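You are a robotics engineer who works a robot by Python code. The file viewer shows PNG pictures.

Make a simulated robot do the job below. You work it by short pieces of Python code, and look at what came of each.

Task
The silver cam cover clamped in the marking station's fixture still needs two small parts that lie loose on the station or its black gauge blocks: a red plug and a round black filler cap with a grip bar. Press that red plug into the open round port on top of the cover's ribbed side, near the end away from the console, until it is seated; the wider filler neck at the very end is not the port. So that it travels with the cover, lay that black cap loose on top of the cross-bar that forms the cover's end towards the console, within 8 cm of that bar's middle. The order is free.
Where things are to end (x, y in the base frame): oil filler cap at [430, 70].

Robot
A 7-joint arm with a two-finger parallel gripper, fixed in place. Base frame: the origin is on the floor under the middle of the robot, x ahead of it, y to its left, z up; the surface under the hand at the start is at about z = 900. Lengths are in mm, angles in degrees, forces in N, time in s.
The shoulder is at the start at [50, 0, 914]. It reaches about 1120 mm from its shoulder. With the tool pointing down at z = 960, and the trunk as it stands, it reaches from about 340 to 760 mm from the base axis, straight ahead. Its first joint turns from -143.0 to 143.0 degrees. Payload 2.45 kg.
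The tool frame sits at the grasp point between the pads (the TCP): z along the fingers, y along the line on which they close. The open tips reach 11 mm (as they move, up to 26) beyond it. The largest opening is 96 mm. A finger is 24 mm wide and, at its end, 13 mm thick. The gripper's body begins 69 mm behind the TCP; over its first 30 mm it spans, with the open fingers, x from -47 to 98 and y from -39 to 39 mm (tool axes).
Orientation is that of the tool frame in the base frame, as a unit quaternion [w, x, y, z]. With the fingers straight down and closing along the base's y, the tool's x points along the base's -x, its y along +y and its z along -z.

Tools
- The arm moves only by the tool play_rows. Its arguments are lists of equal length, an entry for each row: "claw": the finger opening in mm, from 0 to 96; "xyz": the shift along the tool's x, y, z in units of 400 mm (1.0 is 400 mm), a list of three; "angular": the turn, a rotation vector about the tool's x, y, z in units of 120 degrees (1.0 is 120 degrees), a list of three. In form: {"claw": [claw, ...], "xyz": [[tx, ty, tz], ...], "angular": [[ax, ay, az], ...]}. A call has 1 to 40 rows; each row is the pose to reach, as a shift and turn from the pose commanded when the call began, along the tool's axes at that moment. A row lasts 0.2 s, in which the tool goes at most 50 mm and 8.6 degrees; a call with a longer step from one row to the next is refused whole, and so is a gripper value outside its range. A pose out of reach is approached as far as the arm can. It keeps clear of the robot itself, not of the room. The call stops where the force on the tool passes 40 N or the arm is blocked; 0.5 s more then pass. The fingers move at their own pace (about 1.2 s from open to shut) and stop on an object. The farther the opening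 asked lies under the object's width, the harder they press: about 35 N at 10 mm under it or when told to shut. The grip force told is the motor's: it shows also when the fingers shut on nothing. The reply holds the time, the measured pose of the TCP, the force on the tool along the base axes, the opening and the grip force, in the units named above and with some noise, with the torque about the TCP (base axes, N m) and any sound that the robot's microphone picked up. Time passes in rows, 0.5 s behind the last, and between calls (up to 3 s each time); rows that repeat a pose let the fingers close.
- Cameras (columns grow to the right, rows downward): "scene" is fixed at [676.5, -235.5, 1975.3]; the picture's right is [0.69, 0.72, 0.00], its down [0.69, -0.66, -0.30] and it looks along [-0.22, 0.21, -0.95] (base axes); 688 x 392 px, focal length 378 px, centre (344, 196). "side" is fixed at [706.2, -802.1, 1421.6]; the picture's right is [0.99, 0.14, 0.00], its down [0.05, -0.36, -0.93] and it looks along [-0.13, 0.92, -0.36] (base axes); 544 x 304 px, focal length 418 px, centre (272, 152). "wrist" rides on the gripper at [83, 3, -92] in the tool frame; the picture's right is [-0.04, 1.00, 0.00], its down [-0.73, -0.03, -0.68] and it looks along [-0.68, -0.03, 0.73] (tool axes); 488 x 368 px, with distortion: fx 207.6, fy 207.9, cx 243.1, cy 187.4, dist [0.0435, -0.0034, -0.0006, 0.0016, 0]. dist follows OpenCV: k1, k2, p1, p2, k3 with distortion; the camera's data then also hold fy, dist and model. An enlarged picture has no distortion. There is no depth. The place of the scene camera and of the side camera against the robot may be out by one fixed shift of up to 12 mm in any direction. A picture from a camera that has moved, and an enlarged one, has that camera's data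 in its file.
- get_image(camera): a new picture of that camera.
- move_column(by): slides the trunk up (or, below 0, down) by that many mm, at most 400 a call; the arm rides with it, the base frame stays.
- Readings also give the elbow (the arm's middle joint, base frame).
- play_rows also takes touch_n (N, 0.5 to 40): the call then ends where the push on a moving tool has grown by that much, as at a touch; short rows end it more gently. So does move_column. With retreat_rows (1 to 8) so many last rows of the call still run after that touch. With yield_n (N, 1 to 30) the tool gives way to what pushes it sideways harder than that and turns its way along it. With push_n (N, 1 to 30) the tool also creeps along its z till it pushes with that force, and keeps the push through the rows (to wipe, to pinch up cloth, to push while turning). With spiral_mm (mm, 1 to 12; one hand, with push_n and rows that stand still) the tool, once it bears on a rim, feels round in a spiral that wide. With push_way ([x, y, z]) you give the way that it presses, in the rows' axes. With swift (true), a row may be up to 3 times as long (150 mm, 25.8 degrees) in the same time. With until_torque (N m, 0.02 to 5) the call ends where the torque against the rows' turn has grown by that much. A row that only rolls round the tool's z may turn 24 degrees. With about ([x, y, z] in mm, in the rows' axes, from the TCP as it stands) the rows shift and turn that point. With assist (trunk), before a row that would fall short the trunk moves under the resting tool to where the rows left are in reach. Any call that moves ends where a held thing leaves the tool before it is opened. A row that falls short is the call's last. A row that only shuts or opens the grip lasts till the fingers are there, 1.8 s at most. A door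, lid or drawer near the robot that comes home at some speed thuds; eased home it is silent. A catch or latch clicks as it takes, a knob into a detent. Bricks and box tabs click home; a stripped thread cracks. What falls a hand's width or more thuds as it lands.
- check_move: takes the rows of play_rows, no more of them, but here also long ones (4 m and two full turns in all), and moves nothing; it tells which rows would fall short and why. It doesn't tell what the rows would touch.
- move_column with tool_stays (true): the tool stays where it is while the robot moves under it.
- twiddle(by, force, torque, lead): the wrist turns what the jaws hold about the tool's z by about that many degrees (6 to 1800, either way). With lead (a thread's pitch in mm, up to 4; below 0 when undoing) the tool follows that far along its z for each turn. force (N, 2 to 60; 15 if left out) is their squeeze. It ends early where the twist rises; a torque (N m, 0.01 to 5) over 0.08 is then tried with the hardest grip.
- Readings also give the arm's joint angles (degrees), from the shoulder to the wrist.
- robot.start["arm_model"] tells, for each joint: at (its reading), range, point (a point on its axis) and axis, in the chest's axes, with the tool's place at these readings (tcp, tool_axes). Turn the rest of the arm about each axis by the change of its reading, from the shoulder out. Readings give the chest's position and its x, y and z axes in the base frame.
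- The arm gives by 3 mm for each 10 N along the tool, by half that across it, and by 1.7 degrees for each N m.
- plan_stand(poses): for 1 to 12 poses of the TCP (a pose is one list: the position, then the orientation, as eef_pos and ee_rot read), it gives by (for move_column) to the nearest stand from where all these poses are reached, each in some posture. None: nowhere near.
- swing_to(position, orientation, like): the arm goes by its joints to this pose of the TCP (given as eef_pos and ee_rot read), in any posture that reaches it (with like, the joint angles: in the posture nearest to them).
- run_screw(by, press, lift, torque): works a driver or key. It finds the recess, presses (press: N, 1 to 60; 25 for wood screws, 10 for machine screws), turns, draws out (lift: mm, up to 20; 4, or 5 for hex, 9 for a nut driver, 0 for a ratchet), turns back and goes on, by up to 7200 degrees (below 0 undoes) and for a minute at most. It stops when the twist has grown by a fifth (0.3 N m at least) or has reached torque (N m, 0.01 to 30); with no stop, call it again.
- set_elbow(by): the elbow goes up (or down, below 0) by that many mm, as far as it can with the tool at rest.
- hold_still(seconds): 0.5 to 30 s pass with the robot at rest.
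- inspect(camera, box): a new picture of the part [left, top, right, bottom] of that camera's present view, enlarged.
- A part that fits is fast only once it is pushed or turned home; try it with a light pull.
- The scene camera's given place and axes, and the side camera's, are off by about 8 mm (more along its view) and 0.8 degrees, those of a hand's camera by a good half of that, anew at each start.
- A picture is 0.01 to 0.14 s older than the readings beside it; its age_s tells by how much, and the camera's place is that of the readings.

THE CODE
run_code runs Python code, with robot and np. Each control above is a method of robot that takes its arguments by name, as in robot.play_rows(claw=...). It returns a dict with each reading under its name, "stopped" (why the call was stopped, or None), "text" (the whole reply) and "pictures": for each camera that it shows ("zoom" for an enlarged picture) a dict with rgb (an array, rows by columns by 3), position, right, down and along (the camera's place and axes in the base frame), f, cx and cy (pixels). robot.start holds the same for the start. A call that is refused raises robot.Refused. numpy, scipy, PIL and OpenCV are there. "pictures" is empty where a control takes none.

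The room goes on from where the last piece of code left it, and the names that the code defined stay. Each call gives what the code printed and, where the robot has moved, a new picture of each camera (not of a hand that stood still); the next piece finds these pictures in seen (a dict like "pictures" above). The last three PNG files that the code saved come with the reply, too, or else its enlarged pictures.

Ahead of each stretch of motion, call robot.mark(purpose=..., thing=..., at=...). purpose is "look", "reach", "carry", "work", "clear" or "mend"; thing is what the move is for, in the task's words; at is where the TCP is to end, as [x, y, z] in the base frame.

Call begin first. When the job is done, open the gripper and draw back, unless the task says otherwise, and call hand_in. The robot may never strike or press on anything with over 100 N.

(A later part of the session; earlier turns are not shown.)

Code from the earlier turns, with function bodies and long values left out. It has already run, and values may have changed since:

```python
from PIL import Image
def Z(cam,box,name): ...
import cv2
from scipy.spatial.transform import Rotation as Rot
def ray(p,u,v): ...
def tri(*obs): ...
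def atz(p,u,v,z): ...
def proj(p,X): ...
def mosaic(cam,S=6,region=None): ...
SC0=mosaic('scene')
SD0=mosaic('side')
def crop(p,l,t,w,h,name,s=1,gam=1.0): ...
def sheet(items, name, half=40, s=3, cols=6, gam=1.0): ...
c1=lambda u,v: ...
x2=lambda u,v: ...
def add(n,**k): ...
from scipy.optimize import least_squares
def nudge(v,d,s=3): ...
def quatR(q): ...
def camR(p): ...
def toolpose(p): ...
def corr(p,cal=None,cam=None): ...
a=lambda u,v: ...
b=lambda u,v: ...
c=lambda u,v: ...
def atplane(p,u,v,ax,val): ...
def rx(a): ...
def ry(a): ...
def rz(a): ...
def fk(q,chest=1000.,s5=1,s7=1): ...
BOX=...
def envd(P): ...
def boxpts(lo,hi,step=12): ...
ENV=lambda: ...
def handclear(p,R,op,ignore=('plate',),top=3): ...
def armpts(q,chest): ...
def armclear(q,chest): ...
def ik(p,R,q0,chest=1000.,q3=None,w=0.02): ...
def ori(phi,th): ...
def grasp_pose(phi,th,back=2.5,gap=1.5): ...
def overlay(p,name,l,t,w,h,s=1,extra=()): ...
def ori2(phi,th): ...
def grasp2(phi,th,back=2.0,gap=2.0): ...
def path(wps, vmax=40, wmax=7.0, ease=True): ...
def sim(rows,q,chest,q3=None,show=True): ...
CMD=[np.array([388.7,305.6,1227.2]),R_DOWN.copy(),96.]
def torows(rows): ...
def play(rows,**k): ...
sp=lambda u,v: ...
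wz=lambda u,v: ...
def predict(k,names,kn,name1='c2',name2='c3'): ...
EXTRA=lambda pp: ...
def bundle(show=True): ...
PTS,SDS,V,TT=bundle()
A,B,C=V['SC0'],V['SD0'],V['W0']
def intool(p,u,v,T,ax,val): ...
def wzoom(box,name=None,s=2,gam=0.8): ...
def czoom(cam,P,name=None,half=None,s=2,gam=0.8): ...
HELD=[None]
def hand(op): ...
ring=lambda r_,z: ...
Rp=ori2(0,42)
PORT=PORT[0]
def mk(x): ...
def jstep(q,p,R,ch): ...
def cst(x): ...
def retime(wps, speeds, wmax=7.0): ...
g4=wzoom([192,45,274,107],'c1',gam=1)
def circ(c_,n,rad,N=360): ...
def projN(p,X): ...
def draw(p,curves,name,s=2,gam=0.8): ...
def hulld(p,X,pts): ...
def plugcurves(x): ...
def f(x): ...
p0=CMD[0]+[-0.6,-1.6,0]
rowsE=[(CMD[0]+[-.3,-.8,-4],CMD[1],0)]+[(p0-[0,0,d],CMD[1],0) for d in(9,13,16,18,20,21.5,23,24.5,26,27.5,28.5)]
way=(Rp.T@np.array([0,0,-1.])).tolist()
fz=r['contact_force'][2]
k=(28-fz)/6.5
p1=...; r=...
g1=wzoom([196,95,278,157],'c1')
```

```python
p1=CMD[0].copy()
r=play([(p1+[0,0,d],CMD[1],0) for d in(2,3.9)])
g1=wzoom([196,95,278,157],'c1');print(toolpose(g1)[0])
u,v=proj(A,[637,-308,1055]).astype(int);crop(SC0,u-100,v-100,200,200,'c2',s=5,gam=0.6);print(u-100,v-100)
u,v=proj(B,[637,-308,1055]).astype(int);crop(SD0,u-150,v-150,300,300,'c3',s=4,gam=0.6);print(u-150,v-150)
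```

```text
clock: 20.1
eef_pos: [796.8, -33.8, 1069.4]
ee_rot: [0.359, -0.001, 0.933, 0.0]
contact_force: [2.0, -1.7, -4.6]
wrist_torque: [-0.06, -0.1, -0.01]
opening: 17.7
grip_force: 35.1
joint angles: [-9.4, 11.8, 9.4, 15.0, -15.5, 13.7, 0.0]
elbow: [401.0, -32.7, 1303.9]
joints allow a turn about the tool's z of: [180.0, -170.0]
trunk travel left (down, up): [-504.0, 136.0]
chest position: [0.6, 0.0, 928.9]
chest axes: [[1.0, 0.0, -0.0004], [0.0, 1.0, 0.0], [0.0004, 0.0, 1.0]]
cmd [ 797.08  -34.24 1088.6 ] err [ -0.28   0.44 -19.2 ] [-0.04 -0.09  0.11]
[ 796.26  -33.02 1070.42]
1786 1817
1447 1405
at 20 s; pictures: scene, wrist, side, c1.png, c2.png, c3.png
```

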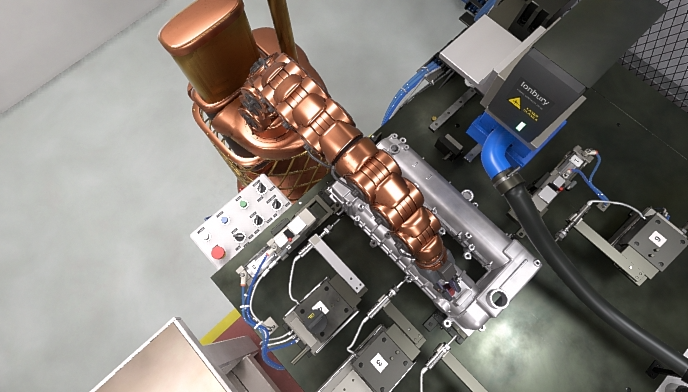

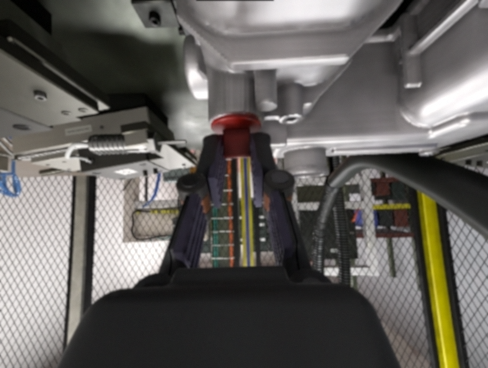

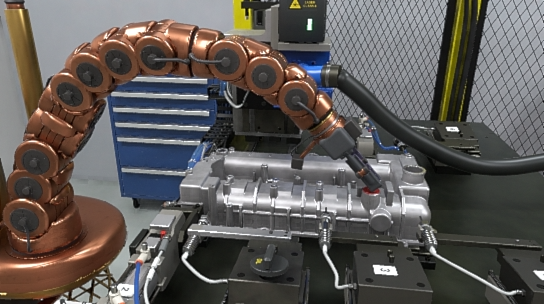

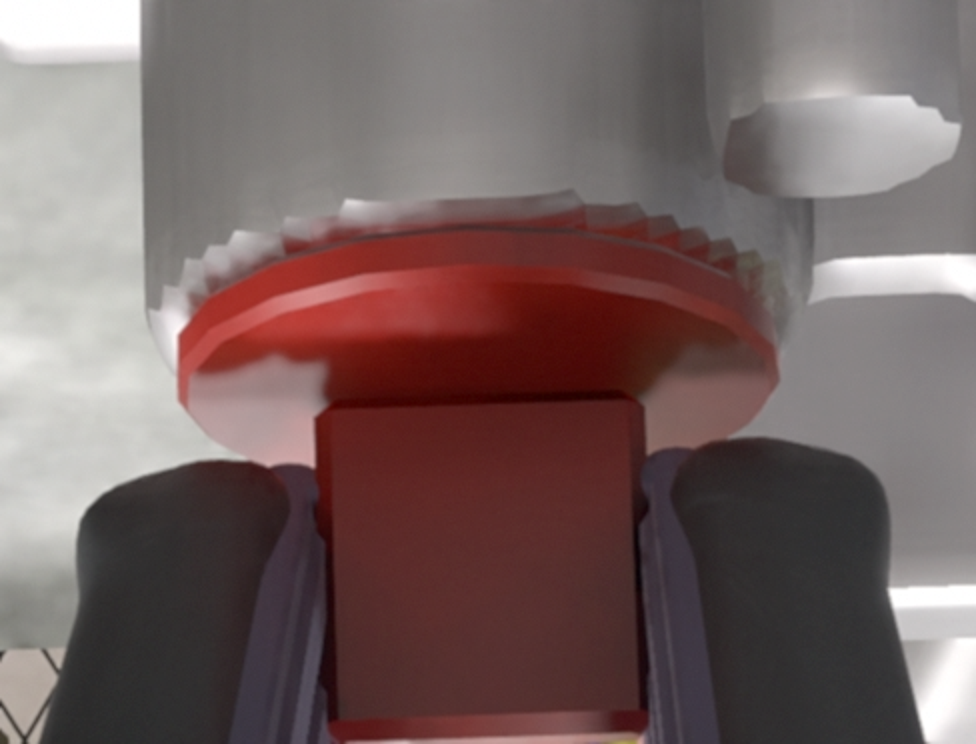

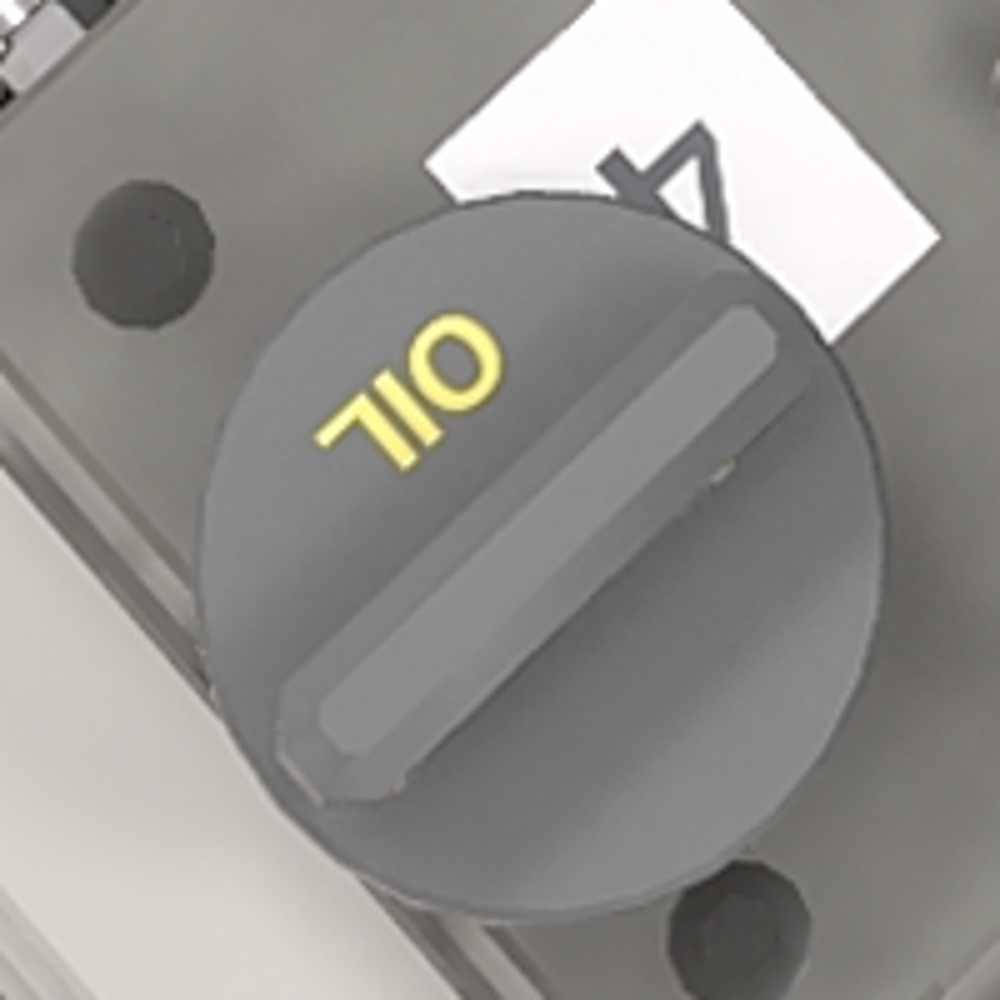

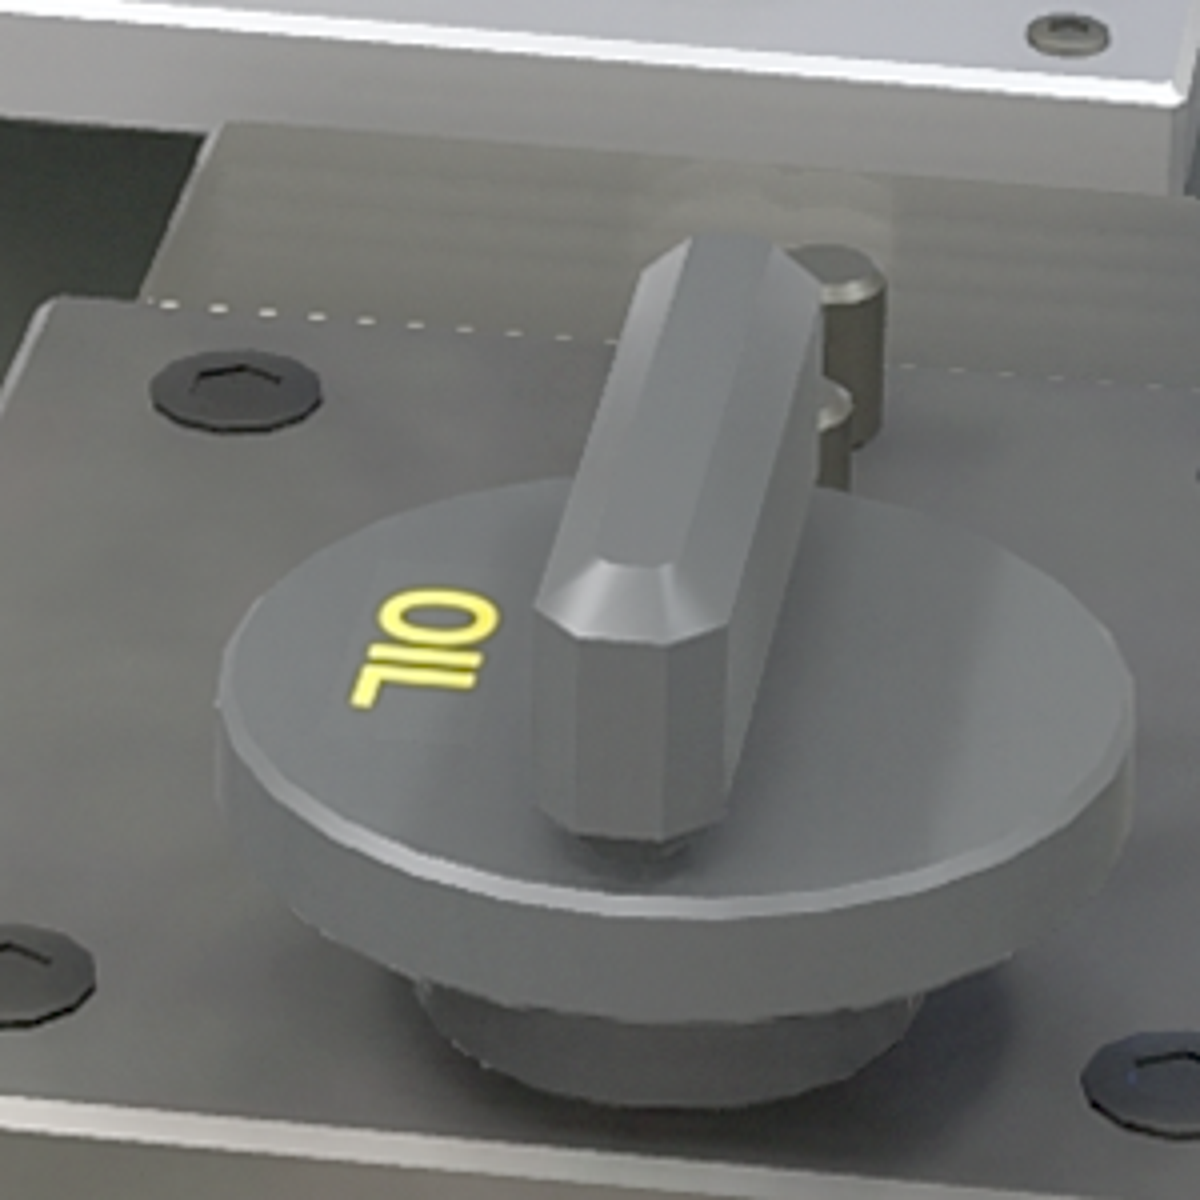

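```python
ca=lambda u,v:(A,1786+u/5,1817+v/5);cb=lambda u,v:(B,1447+u/4,1405+v/4)
e1=tri(ca(768,318),cb(731,236));e2=tri(ca(328,744),cb(637,563));oo=tri(ca(456,362),cb(438,616));ll=tri(ca(408,468),cb(473,683))
print(e1,e2,oo,ll)
n_=np.cross(PTS['g41']-PTS['g40'],PTS['g40']-PTS['g42']);n_/=np.linalg.norm(n_);print('block normal',n_)
top=(e1[0]+e2[0])/2;bd=e1[0]-e2[0];print('bar len',np.linalg.norm(bd),'yaw',np.degrees(np.arctan2(bd[1],bd[0])),'slope',np.degrees(np.arcsin(bd[2]/np.linalg.norm(bd))))
print('top over screws',(top-PTS['g40'])@n_,'disc top',(oo[0]-PTS['g40'])@n_)
print('bar w',np.linalg.norm(atplane(*cb(535,606),1,e2[0][1]+2)-atplane(*cb(729,622),1,e2[0][1]+2)),'disc',np.linalg.norm(atplane(*cb(217,700),1,top[1]-3)-atplane(*cb(1136,720),1,top[1]-3)),'stem',np.linalg.norm(atplane(*cb(412,975),1,top[1]-8)-atplane(*cb(925,995),1,top[1]-8)))
def ortho(p,z,xr,yr,s=6):
    xs=np.arange(xr[0],xr[1],1/s);ys=np.arange(yr[0],yr[1],1/s);X,Y=np.meshgrid(xs,ys,indexing='ij')
    uv=projN(p,np.c_[X.ravel(),Y.ravel(),np.full(X.size,z)]).reshape(*X.shape,2).astype(np.float32)-0.5
    im=cv2.remap(p['rgb'],uv[...,0],uv[...,1],cv2.INTER_CUBIC)
    for x_ in range(int(np.ceil(xr[0]/20)*20),xr[1],20):
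        cv2.putText(im,str(x_),(0,int((x_-xr[0])*s)),0,0.5,(255,0,0),1)
        for y_ in range(int(np.ceil(yr[0]/20)*20),yr[1],20):
            cv2.circle(im,(int((y_-yr[0])*s),int((x_-xr[0])*s)),2,(255,0,0),-1);cv2.putText(im,str(y_),(int((y_-yr[0])*s),12),0,0.5,(255,0,0),1)
    return im
Image.fromarray(np.vstack([ortho(p_,1032.5,(405,485),(-70,160)) for p_ in(A,B,C)])).save('c1.png')
```

```text
(array([ 641.33, -283.55, 1064.33]), [0.1, 0.1]) (array([ 641.69, -327.72, 1072.2 ]), [0.1, 0.1]) (array([ 626.62, -304.09, 1049.95]), [0.1, 0.1]) (array([ 629.96, -311.91, 1051.25]), [0.0, 0.0])
block normal [-0.01  0.16  0.99]
bar len 44.86112808285322 yaw 90.46180517650028 slope -10.095590207587458
top over screws 37.39836518957428 disc top 19.635134046864273
bar w 11.103375071667065 disc 54.831805982753295 stem 30.638795190399698
at 20 s; pictures: c1.png
```

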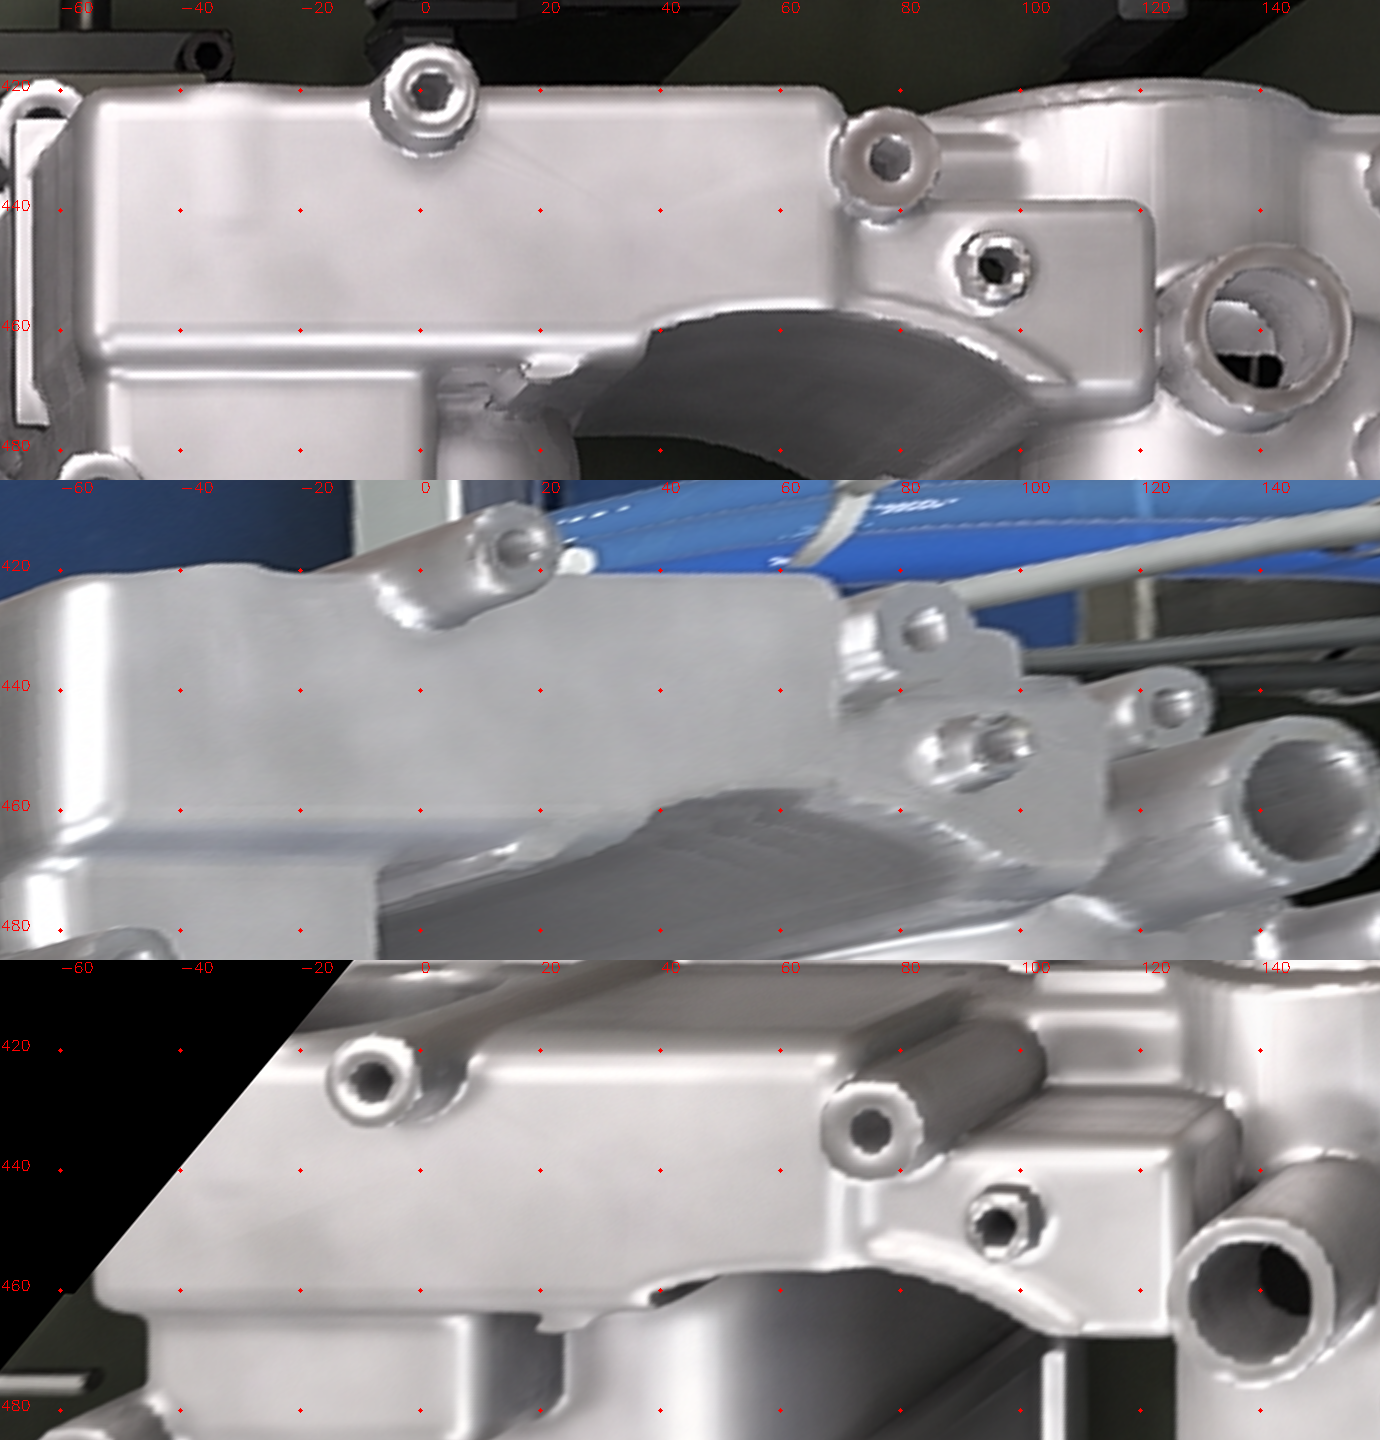

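```python
HELD[0]=None
CMD[0]=np.array([797.0,-34.0,1071.3]);CMD[1]=Rp
ncap=np.array([-0.004,0.162,0.987]);ncap/=np.linalg.norm(ncap)
CAPTOP=top.copy();CAPBASE=CAPTOP-38*ncap
Rc=ori2(-89.6,22)
tipc=CAPTOP-13.0*ncap+np.array([0,-1.5,0])
pc=tipc-25.5*Rc[:,2];print(pc,'lowest corner over disc',(pc+Rc@[12,0,25.7]-(CAPTOP-17.8*ncap))@ncap)
BOX['plugseated']=([789,-51,1030],[823,-17,1039.5]);BOX['plugtab']=([804,-43.5,1030],[809,-25,1058])
BOX['coverRib']=([410,-64,900],[925,126,1036]);BOX['rib']=([832,-45,900],[848,12,1050])
p1=CMD[0].copy()
wps=[(p1,Rp,34),(p1+[-14,-1,30],Rp,34),(np.array([745,-110,1128.]),ori2(-28,34),34),(np.array([672,-235,1130.]),ori2(-74,25),34),(pc-32*Rc[:,2],Rc,34)]
rowsF=retime(wps,[30,42,42,42],wmax=7.8)
q=sim(rowsF,r['joint angles'],929)
rowsG=[(pc-d*Rc[:,2],Rc,34) for d in(22,12,5,0)];q=sim(rowsG,q,929)
print(robot.check_move(**torows(rowsF+rowsG))['text'])
```

```text
[ 641.5  -299.69 1079.08] lowest corner over disc 1.7283653483663095
[ 794.  -34. 1079.] 42 [-9, 12, 9, 15, -15, 14, 0] 0.0 (115, np.float64(12.7), 'coverRib') [(('fing', 'plugtab'), 8), (('fing', 'plugseated'), 12)]
[ 788.  -34. 1093.] 42 [-9, 11, 9, 15, -15, 15, 0] 0.0 (130, np.float64(12.7), 'coverRib') [(('fing', 'plugtab'), 14), (('fing', 'plugseated'), 27)]
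[ 773.  -42. 1111.] 41 [-8, 10, 8, 15, -16, 16, 3] 0.0 (141, np.float64(12.7), 'el4') [(('fing', 'plugtab'), 34), (('fing', 'plugseated'), 45)]
[ 765.  -57. 1119.] 39 [-6, 10, 7, 14, -17, 17, 9] 0.0 (148, np.float64(12.7), 'el4') [(('fing', 'plugtab'), 44), (('fing', 'plugseated'), 54)]
[ 759.  -74. 1123.] 38 [-5, 11, 5, 13, -18, 19, 15] 0.0 (154, np.float64(12.7), 'el4') [(('fing', 'plugtab'), 49), (('fing', 'plugseated'), 59)]
[ 753.  -92. 1126.] 36 [-3, 11, 4, 12, -19, 21, 21] 0.0 (162, np.float64(12.7), 'el4') [(('fing', 'plugtab'), 58), (('fing', 'coverRib'), 63)]
[ 745. -111. 1128.] 34 [-2, 12, 3, 11, -20, 23, 27] 0.0 (171, np.float64(12.7), 'el4') [(('fing', 'g3'), 67), (('fing', 'coverRib'), 68)]
[ 733. -131. 1129.] 32 [0, 12, 2, 11, -21, 24, 33] 0.0 (183, np.float64(12.7), 'el4') [(('fing', 'g3'), 67), (('fing', 'g4'), 70)]
[ 722. -151. 1129.] 31 [1, 13, 2, 10, -23, 26, 39] 0.0 (187, np.float64(12.7), 'coverRib') [(('fing', 'g4'), 66), (('fing', 'g3'), 67)]
[ 710. -171. 1130.] 29 [2, 13, 2, 9, -24, 28, 44] 0.0 (192, np.float64(12.7), 'coverRib') [(('fing', 'g4'), 65), (('fing', 'g3'), 70)]
[ 698. -191. 1130.] 28 [3, 14, 2, 7, -25, 30, 48] 0.0 (192, np.float64(12.7), 'g4') [(('fing', 'g4'), 65), (('fing', 'g3'), 75)]
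[ 685. -212. 1130.] 26 [4, 15, 3, 6, -26, 32, 52] 0.0 (181, np.float64(5.3), 'clamp2') [(('fing', 'g4'), 65), (('fing', 'g4arm'), 79)]
[ 672. -235. 1130.] 25 [5, 16, 3, 5, -27, 34, 55] 0.0 (167, np.float64(5.3), 'clamp2') [(('fing', 'g4'), 66), (('fing', 'g4arm'), 85)]
[ 658. -260. 1123.] 24 [5, 16, 4, 3, -29, 35, 59] 0.0 (155, np.float64(5.3), 'clamp2') [(('fing', 'g4'), 59), (('fing', 'g3'), 94)]
[ 648. -276. 1115.] 23 [6, 17, 5, 3, -29, 36, 62] 0.0 (150, np.float64(5.3), 'clamp2') [(('fing', 'g4'), 50), (('fing', 'g3'), 97)]
[ 644. -284. 1111.] 22 [6, 17, 5, 3, -30, 36, 63] 0.0 (147, np.float64(5.3), 'clamp2') [(('fing', 'g4'), 46), (('fing', 'g3'), 99)]
[ 641. -288. 1109.] 22 [6, 17, 5, 3, -30, 36, 63] 0.0 (145, np.float64(5.7), 'clamp2') [(('fing', 'g4'), 44), (('fing', 'g3'), 100)]
[ 641. -291. 1099.] 22 [6, 17, 6, 4, -30, 35, 64] 0.0 (149, np.float64(5.7), 'clamp2') [(('fing', 'g4'), 35), (('fing', 'g3'), 96)]
[ 641. -295. 1090.] 22 [6, 16, 6, 4, -30, 35, 65] 0.0 (151, np.float64(5.7), 'clamp2') [(('fing', 'g4'), 26), (('fing', 'g3'), 93)]
[ 641. -298. 1084.] 22 [6, 16, 6, 5, -30, 34, 65] 0.0 (152, np.float64(5.7), 'clamp2') [(('fing', 'g4'), 19), (('fing', 'g3'), 91)]
[ 641. -300. 1079.] 22 [6, 16, 6, 5, -30, 34, 65] 0.0 (147, np.float64(12.7), 'g4') [(('fing', 'g4'), 15), (('fing', 'g3'), 90)]
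every row is in reach
at 20 s; pictures: scene, wrist, side
```

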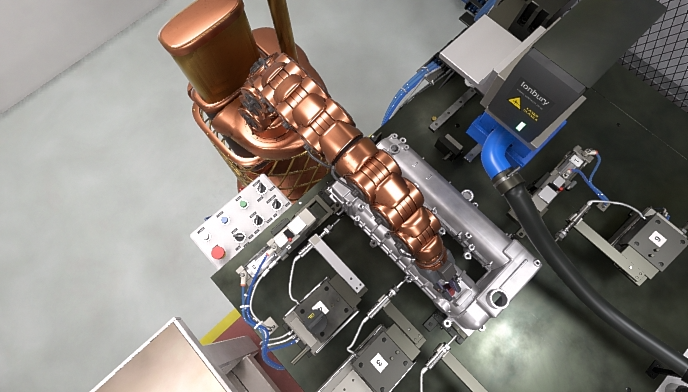

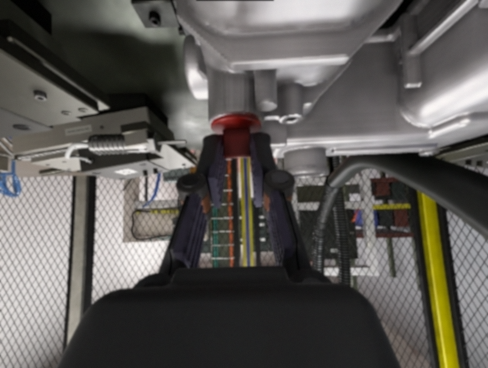

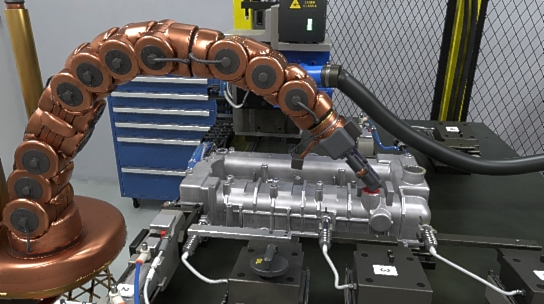

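```python
robot.mark(purpose='clear',thing='red plug',at=CMD[0].round(1).tolist())
r=play([(CMD[0],CMD[1],34)])
assert r['opening']>30
robot.mark(purpose='reach',thing='black filler cap',at=pc.round(1).tolist())
r=play(rowsF)
g1=wzoom([166,60,306,166],'c1',gam=0.6);g2=czoom('side',PORT+[0,0,10],'c2');g3=czoom('side',CAPTOP+[0,0,10],'c3',gam=0.6);print(toolpose(g1)[0]-CMD[0])
cur=[np.array([e1[0],e2[0]]),circ(CAPTOP-18.3*ncap,ncap,27.4),circ(CAPBASE,ncap,15.4)]
draw(corr(g1),cur,'c1',gam=0.6);
```

```text
clock: 21.3
eef_pos: [796.9, -33.8, 1069.5]
ee_rot: [0.359, -0.001, 0.933, 0.0]
contact_force: [0.6, 0.1, 0.2]
mean force: [-0.07, -0.49, 0.01]
wrist_torque: [0.05, -0.02, 0.0]
opening: 33.9
grip_force: 0.0
joint angles: [-9.4, 11.8, 9.4, 15.0, -15.4, 13.7, -0.1]
elbow: [400.4, -36.1, 1306.1]
joints allow a turn about the tool's z of: [180.0, -170.0]
trunk travel left (down, up): [-504.0, 136.0]
chest position: [0.3, 0.1, 929.1]
chest axes: [[1.0, 0.0001, 0.0], [-0.0001, 1.0, -0.0001], [0.0, 0.0001, 1.0]]
cmd [ 797.   -34.  1071.3] err [-0.1  0.2 -1.8] [-0.04 -0.09  0.11]
clock: 25.1
eef_pos: [640.8, -285.3, 1110.5]
ee_rot: [0.133, 0.692, 0.697, -0.135]
contact_force: [-0.3, -0.4, 0.5]
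wrist_torque: [0.02, 0.01, 0.03]
opening: 33.9
grip_force: 0.1
joint angles: [8.1, 16.8, 4.1, 3.0, -28.1, 36.3, 63.5]
elbow: [433.8, -101.7, 1296.8]
joints allow a turn about the tool's z of: [120.0, -240.0]
trunk travel left (down, up): [-504.0, 136.0]
chest position: [0.4, 0.0, 929.0]
chest axes: [[1.0, 0.0, -0.0001], [0.0, 1.0, 0.0], [0.0001, 0.0, 1.0]]
cmd [ 641.41 -287.7  1108.75] err [-0.61  2.4   1.75] [ 0.16  0.24 -0.03]
[-1.05  2.13  2.61]
at 25 s; pictures: scene, wrist, side, c2.png, c3.png, c1.png
```

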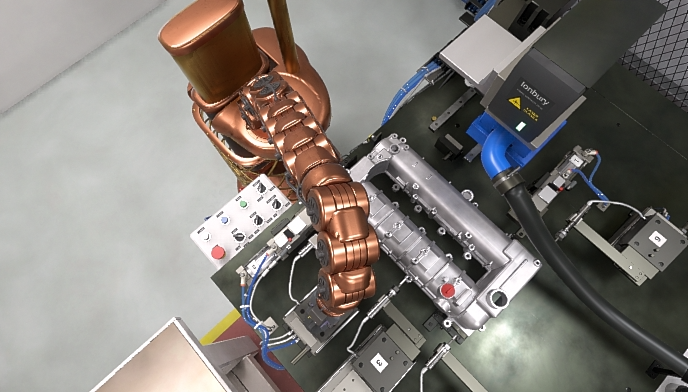

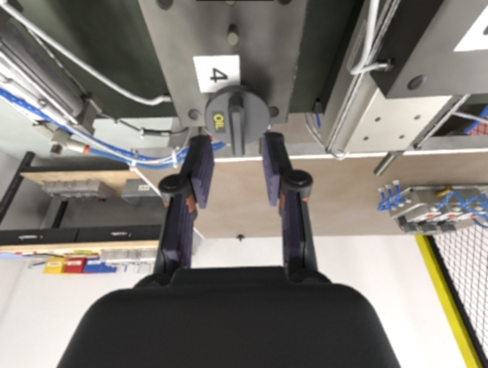

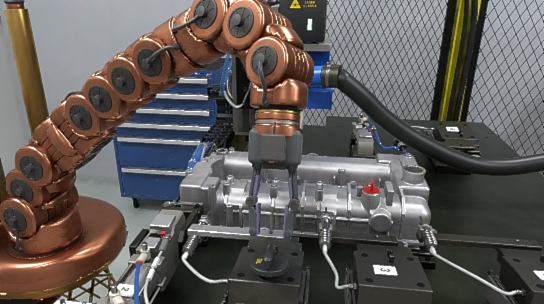

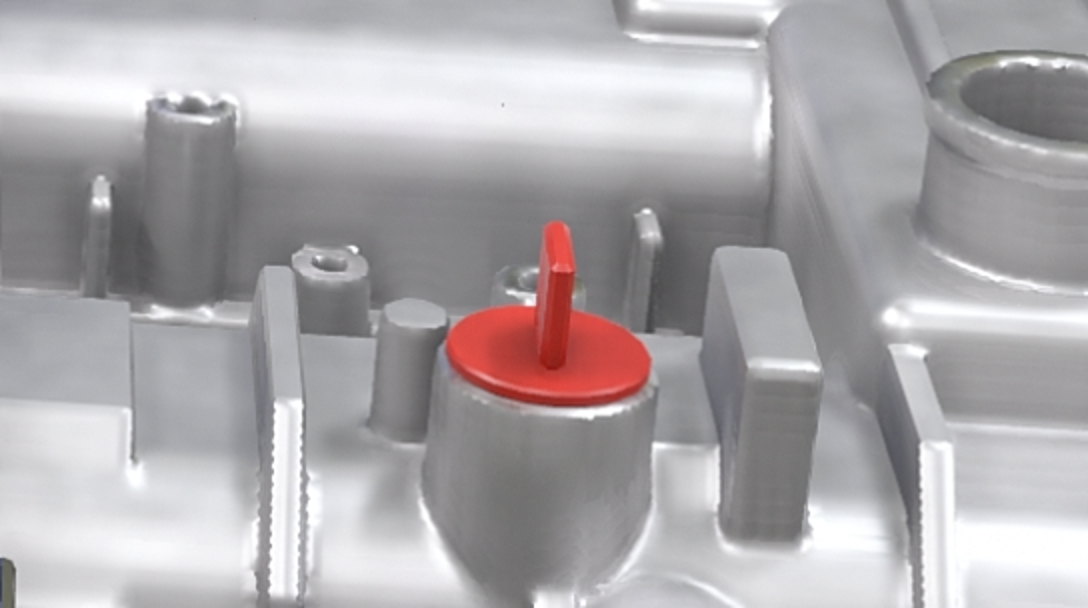

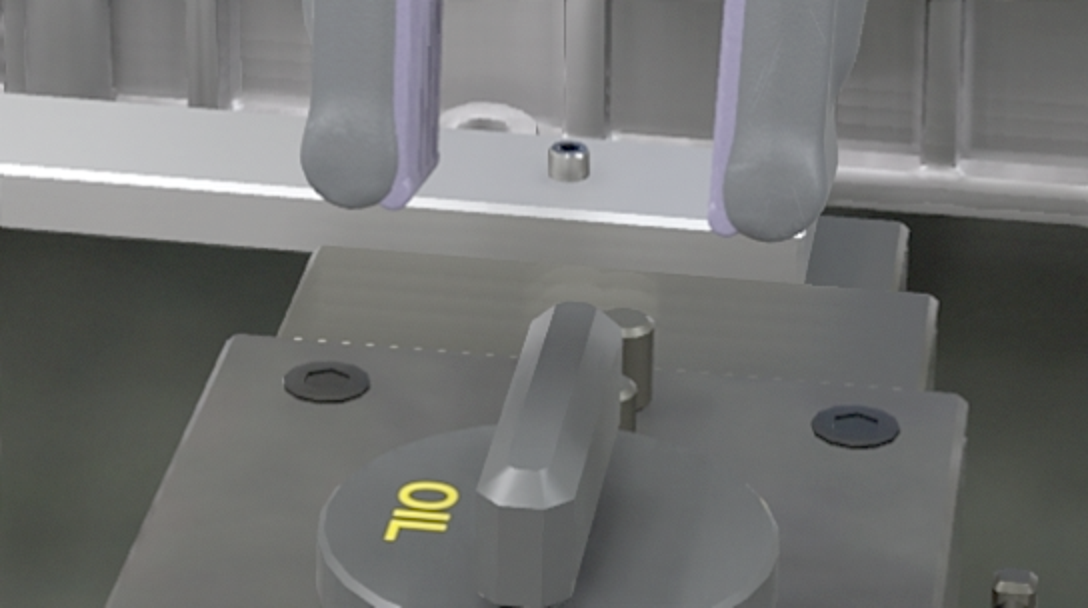

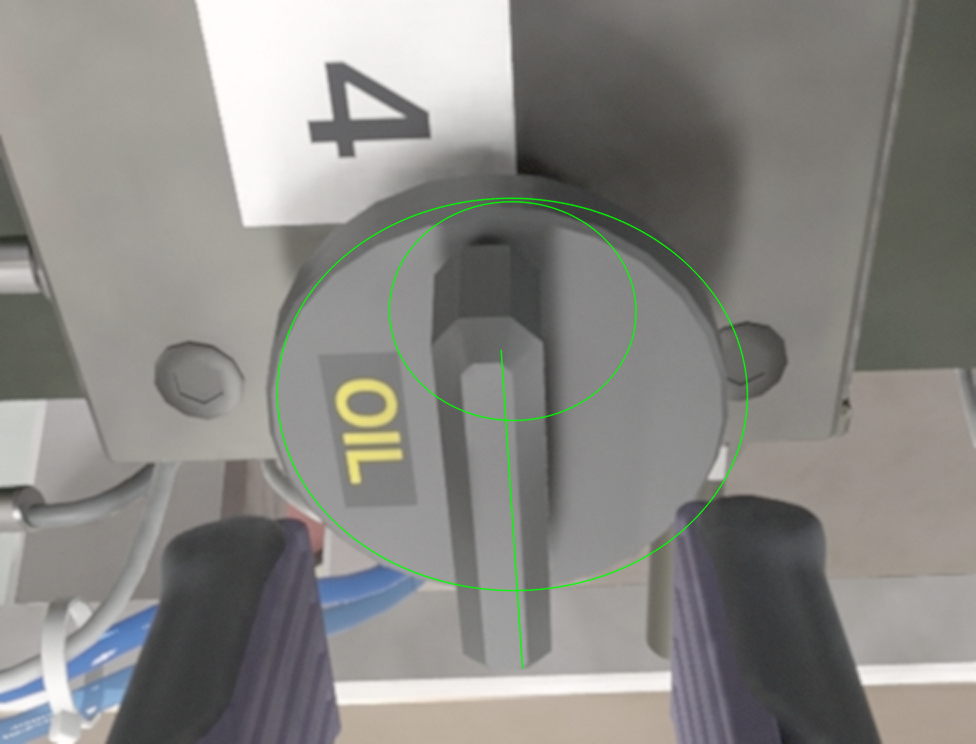

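```python
G1=corr(g1);t_,R_=toolpose(g1)
ob=[(oo[0],(368,402)),(e1[0],(487,364)),(e2[0],(505,667)),(PTS['g42'],(198,380)),(PTS['g43'],(747,360))]
s=least_squares(lambda d:np.concatenate([proj(G1,P_+d)-np.array(uv)/2 for P_,uv in ob]),np.zeros(3));dlt=s.x;print('offset',dlt,s.fun)
print('pad tips in side',[2*proj(corr(g3),t_-dlt+R_@np.array([-12,y_,25.5])) for y_ in(-17.5,17.5)])
assert np.linalg.norm(dlt)<5
CMD[0]=t_-dlt
pc2=pc+0.7*ncap
rowsG=[(pc2-d*Rc[:,2],Rc,o_) for d,o_ in((26,30),(14,26),(5,24),(0,24))]+[(pc2,Rc,0)]
robot.mark(purpose='reach',thing='black filler cap',at=(pc2+dlt).round(1).tolist())
r=play(rowsG)
g1=wzoom([166,80,306,186],'c1',gam=0.6);g3=czoom('side',CAPTOP+[0,0,-15],'c3',gam=0.6);print(toolpose(g1)[0]-dlt-CMD[0])
```

```text
offset [-1.66 -0.82  0.1 ] [-0.05 -0.26 -1.14 -3.25  2.22  3.14  1.65 -0.22 -2.41  1.5 ]
pad tips in side [array([409.15, 194.69]), array([712.71, 219.59])]
clock: 27.0
eef_pos: [640.4, -302.9, 1077.8]
ee_rot: [0.134, 0.691, 0.697, -0.136]
contact_force: [-0.7, 0.0, 0.2]
wrist_torque: [0.0, -0.06, -0.03]
opening: 11.4
grip_force: 34.7
joint angles: [8.3, 16.4, 5.2, 5.3, -28.5, 33.7, 65.3]
elbow: [428.8, -113.4, 1296.3]
joints allow a turn about the tool's z of: [120.0, -240.0]
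trunk travel left (down, up): [-504.0, 136.0]
chest position: [0.3, 0.0, 929.0]
chest axes: [[1.0, 0.0, -0.0001], [0.0, 1.0, 0.0], [0.0001, 0.0, 1.0]]
cmd [ 641.49 -299.58 1079.77] err [-1.09 -3.32 -1.97] [-0.02  0.25  0.05]
[ 1.13 -2.55 -1.15]
at 27 s; pictures: scene, wrist, side, c1.png, c3.png
```

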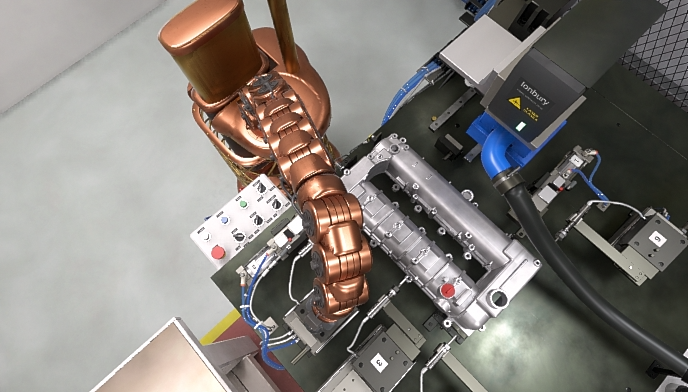

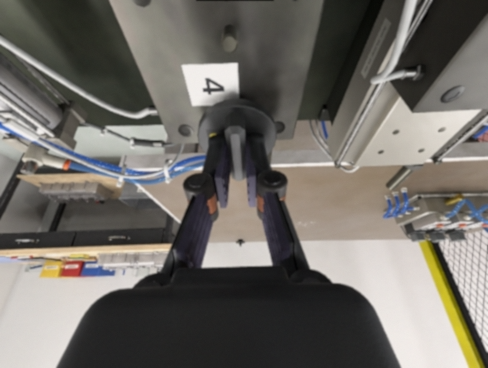

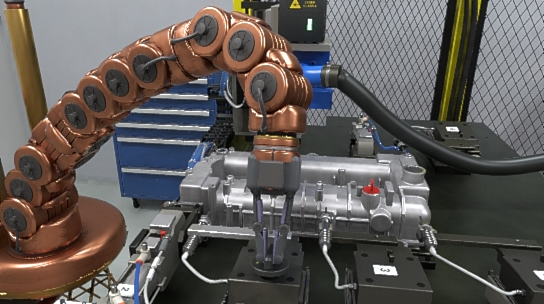

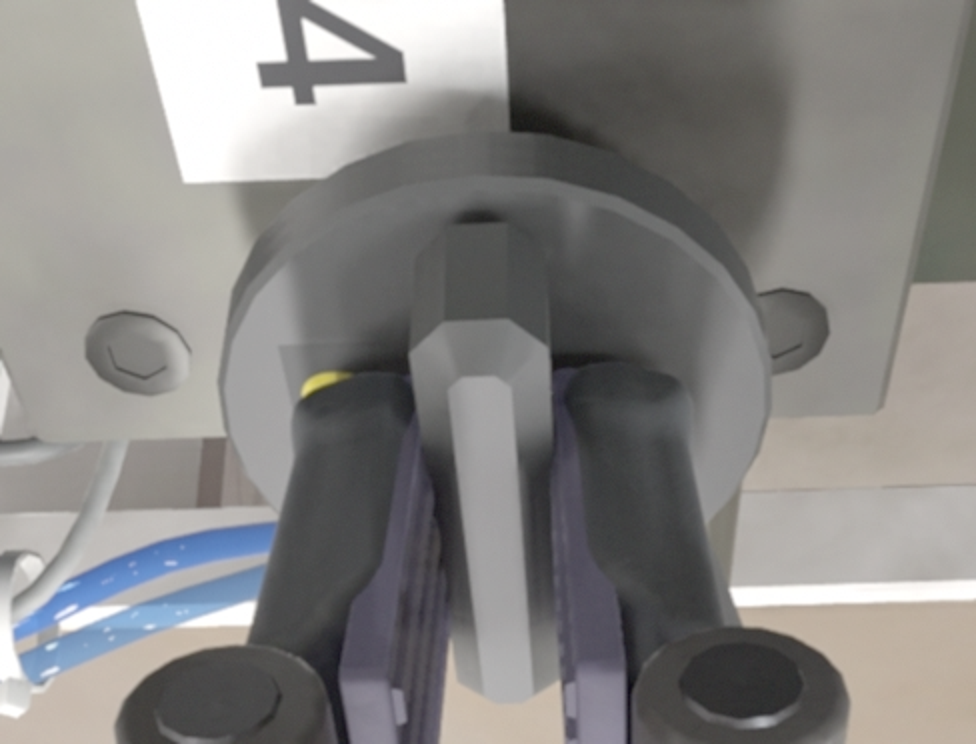

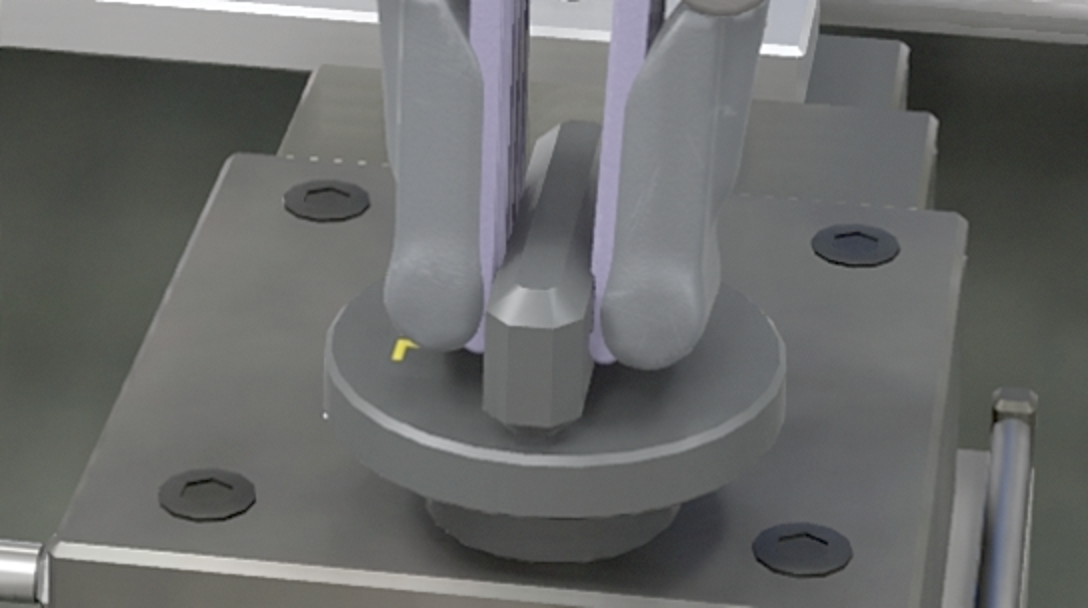

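```python
t_,R_=toolpose(g1);ncap2=np.array([-0.002,np.sin(np.radians(9.5)),np.cos(np.radians(9.5))])
cap_t=R_.T@(CAPBASE+[0.8,0,0]-(t_-dlt));cap_ax=R_.T@ncap2;print(cap_t,cap_ax)
CMD[0]=np.array(r['eef_pos'])*0.5+t_*0.5
Rb=ori2(-70,12.5);v_=Rb@cap_ax;Rb=Rot.from_rotvec(np.cross(v_,[0,0,1])).as_matrix()@Rb;print(Rb@cap_ax)
SPOT=np.array([439.3,46,1032.5]);pb=SPOT-Rb@cap_t;print(pb)
HELD[0]=(np.vstack([ring(15.5,0),ring(27.5,12)])@Rb+cap_t,11.4)
BOX['g4pins']=([635,-275,1000],[655,-240,1040]);BOX['b1']=([412,-10,1000],[432,10,1041])
p1=CMD[0].copy()
wps=[(p1,Rc,0),(p1+22*ncap2+[-2,0,0],Rc,0),(np.array([600,-235,1125.]),ori2(-86,20),0),(pb+[22,-36,44],Rb,0),(pb+[0,0,12],Rb,0)]
rowsH=retime(wps,[28,42,42,36]);q=sim(rowsH,r['joint angles'],929)
ck=robot.check_move(**torows(rowsH))['text'];print(ck)
assert 'every row is in reach' in ck
robot.mark(purpose='carry',thing='black filler cap',at=pb.round(1).tolist())
r=play(rowsH)
g1=wzoom([156,50,316,170],'c1',gam=0.7);g2=czoom('scene',SPOT+[0,0,20],'c2');g3=czoom('side',SPOT+[0,0,20],'c3',gam=0.7);print(toolpose(g1)[0]-CMD[0])
t_,R_=toolpose(g1);cb_=t_+R_@cap_t;ax_=R_@cap_ax
cur=[circ(cb_,ax_,15.4),circ(cb_+19.7*ax_,ax_,27.2),circ(SPOT,[0,0,1],15.4)]
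draw(corr(g1),cur,'c1',gam=0.7);draw(corr(g3),cur,'c3',gam=0.7);draw(corr(g2),cur,'c2',gam=0.7);
```

```text
[ 8.89 -0.01 48.  ] [-0.21 -0.01 -0.98]
[-0. -0.  1.]
[ 439.     47.63 1081.29]
[ 640. -302. 1086.] 22 [8, 16, 5, 5, -28, 34, 65] 0.0 (151, np.float64(12.7), 'g4pins') [(('held', 'g4'), 0), (('held', 'g4pins'), 10)]
[ 638. -298. 1101.] 22 [8, 17, 5, 4, -28, 35, 64] 0.0 (151, np.float64(5.3), 'clamp2') [(('held', 'g4'), 15), (('held', 'g4pins'), 21)]
[ 627. -281. 1115.] 22 [8, 15, 4, 5, -28, 35, 65] 0.0 (171, np.float64(5.3), 'clamp2') [(('held', 'g4pins'), 25), (('held', 'g4'), 28)]
[ 611. -253. 1123.] 21 [7, 13, 4, 8, -27, 34, 67] 0.0 (193, np.float64(12.7), 'g4') [(('held', 'g4pins'), 36), (('held', 'g4'), 37)]
[ 593. -223. 1125.] 20 [5, 11, 4, 10, -26, 33, 69] 0.0 (196, np.float64(12.7), 'g4') [(('held', 'g4'), 39), (('held', 'g4pins'), 46)]
[ 574. -190. 1125.] 18 [4, 9, 4, 13, -25, 32, 71] 0.0 (198, np.float64(12.7), 'g4') [(('held', 'g4'), 39), (('held', 'g4arm'), 48)]
[ 553. -153. 1125.] 17 [2, 7, 3, 15, -23, 31, 73] 0.0 (199, np.float64(12.7), 'clamp2') [(('held', 'g4'), 42), (('held', 'g4arm'), 48)]
[ 534. -117. 1125.] 16 [0, 6, 3, 16, -21, 31, 74] 0.0 (194, np.float64(12.7), 'clamp2') [(('held', 'g4arm'), 52), (('held', 'clamp2'), 55)]
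[ 513.  -80. 1125.] 14 [-3, 4, 2, 18, -19, 31, 75] 0.0 (195, np.float64(12.7), 'clamp2') [(('held', 'coverRib'), 40), (('held', 'clamp2'), 40)]
[ 493.  -44. 1125.] 13 [-6, 3, 2, 19, -16, 30, 76] 0.0 (187, np.float64(12.0), 'laser') [(('held', 'coverEnd'), 38), (('held', 'clamp2'), 39)]
[ 473.   -9. 1125.] 13 [-9, 2, 1, 20, -14, 30, 78] 0.0 (170, np.float64(12.0), 'laser') [(('held', 'coverEnd'), 38), (('held', 'coverRib'), 40)]
[ 454.   23. 1121.] 12 [-11, 1, -1, 21, -11, 30, 81] 0.0 (139, np.float64(12.0), 'shelf') [(('held', 'b1'), 32), (('held', 'coverEnd'), 34)]
[ 445.   38. 1105.] 12 [-13, 1, -2, 22, -9, 29, 83] 0.0 (122, np.float64(12.0), 'shelf') [(('held', 'coverEnd'), 18), (('held', 'coverRib'), 20)]
[ 441.   44. 1097.] 12 [-13, 1, -2, 23, -8, 28, 84] 0.0 (116, np.float64(12.0), 'shelf') [(('held', 'coverEnd'), 10), (('held', 'coverRib'), 13)]
[ 439.   48. 1093.] 12 [-14, 1, -2, 23, -8, 28, 85] 0.0 (113, np.float64(12.0), 'shelf') [(('held', 'coverEnd'), 6), (('held', 'coverRib'), 8)]
every row is in reach
clock: 30.5
eef_pos: [438.1, 48.9, 1092.0]
ee_rot: [0.087, 0.57, 0.814, -0.065]
contact_force: [-0.2, -0.1, 0.1]
wrist_torque: [-0.02, 0.02, -0.04]
opening: 11.4
grip_force: 34.7
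joint angles: [-14.4, 0.9, -1.9, 23.1, -8.6, 28.1, 85.5]
elbow: [202.5, 57.4, 1408.0]
joints allow a turn about the tool's z of: [130.0, -290.0]
trunk travel left (down, up): [-504.0, 136.0]
chest position: [0.3, 0.1, 929.4]
chest axes: [[1.0, 0.0, 0.0], [0.0, 1.0, -0.0001], [0.0, 0.0001, 1.0]]
cmd [ 439.     47.63 1093.29] err [-0.9   1.27 -1.29] [-0.07  0.05 -0.04]
[-1.92  1.16 -0.07]
at 30 s; pictures: scene, wrist, side, c1.png, c3.png, c2.png
```

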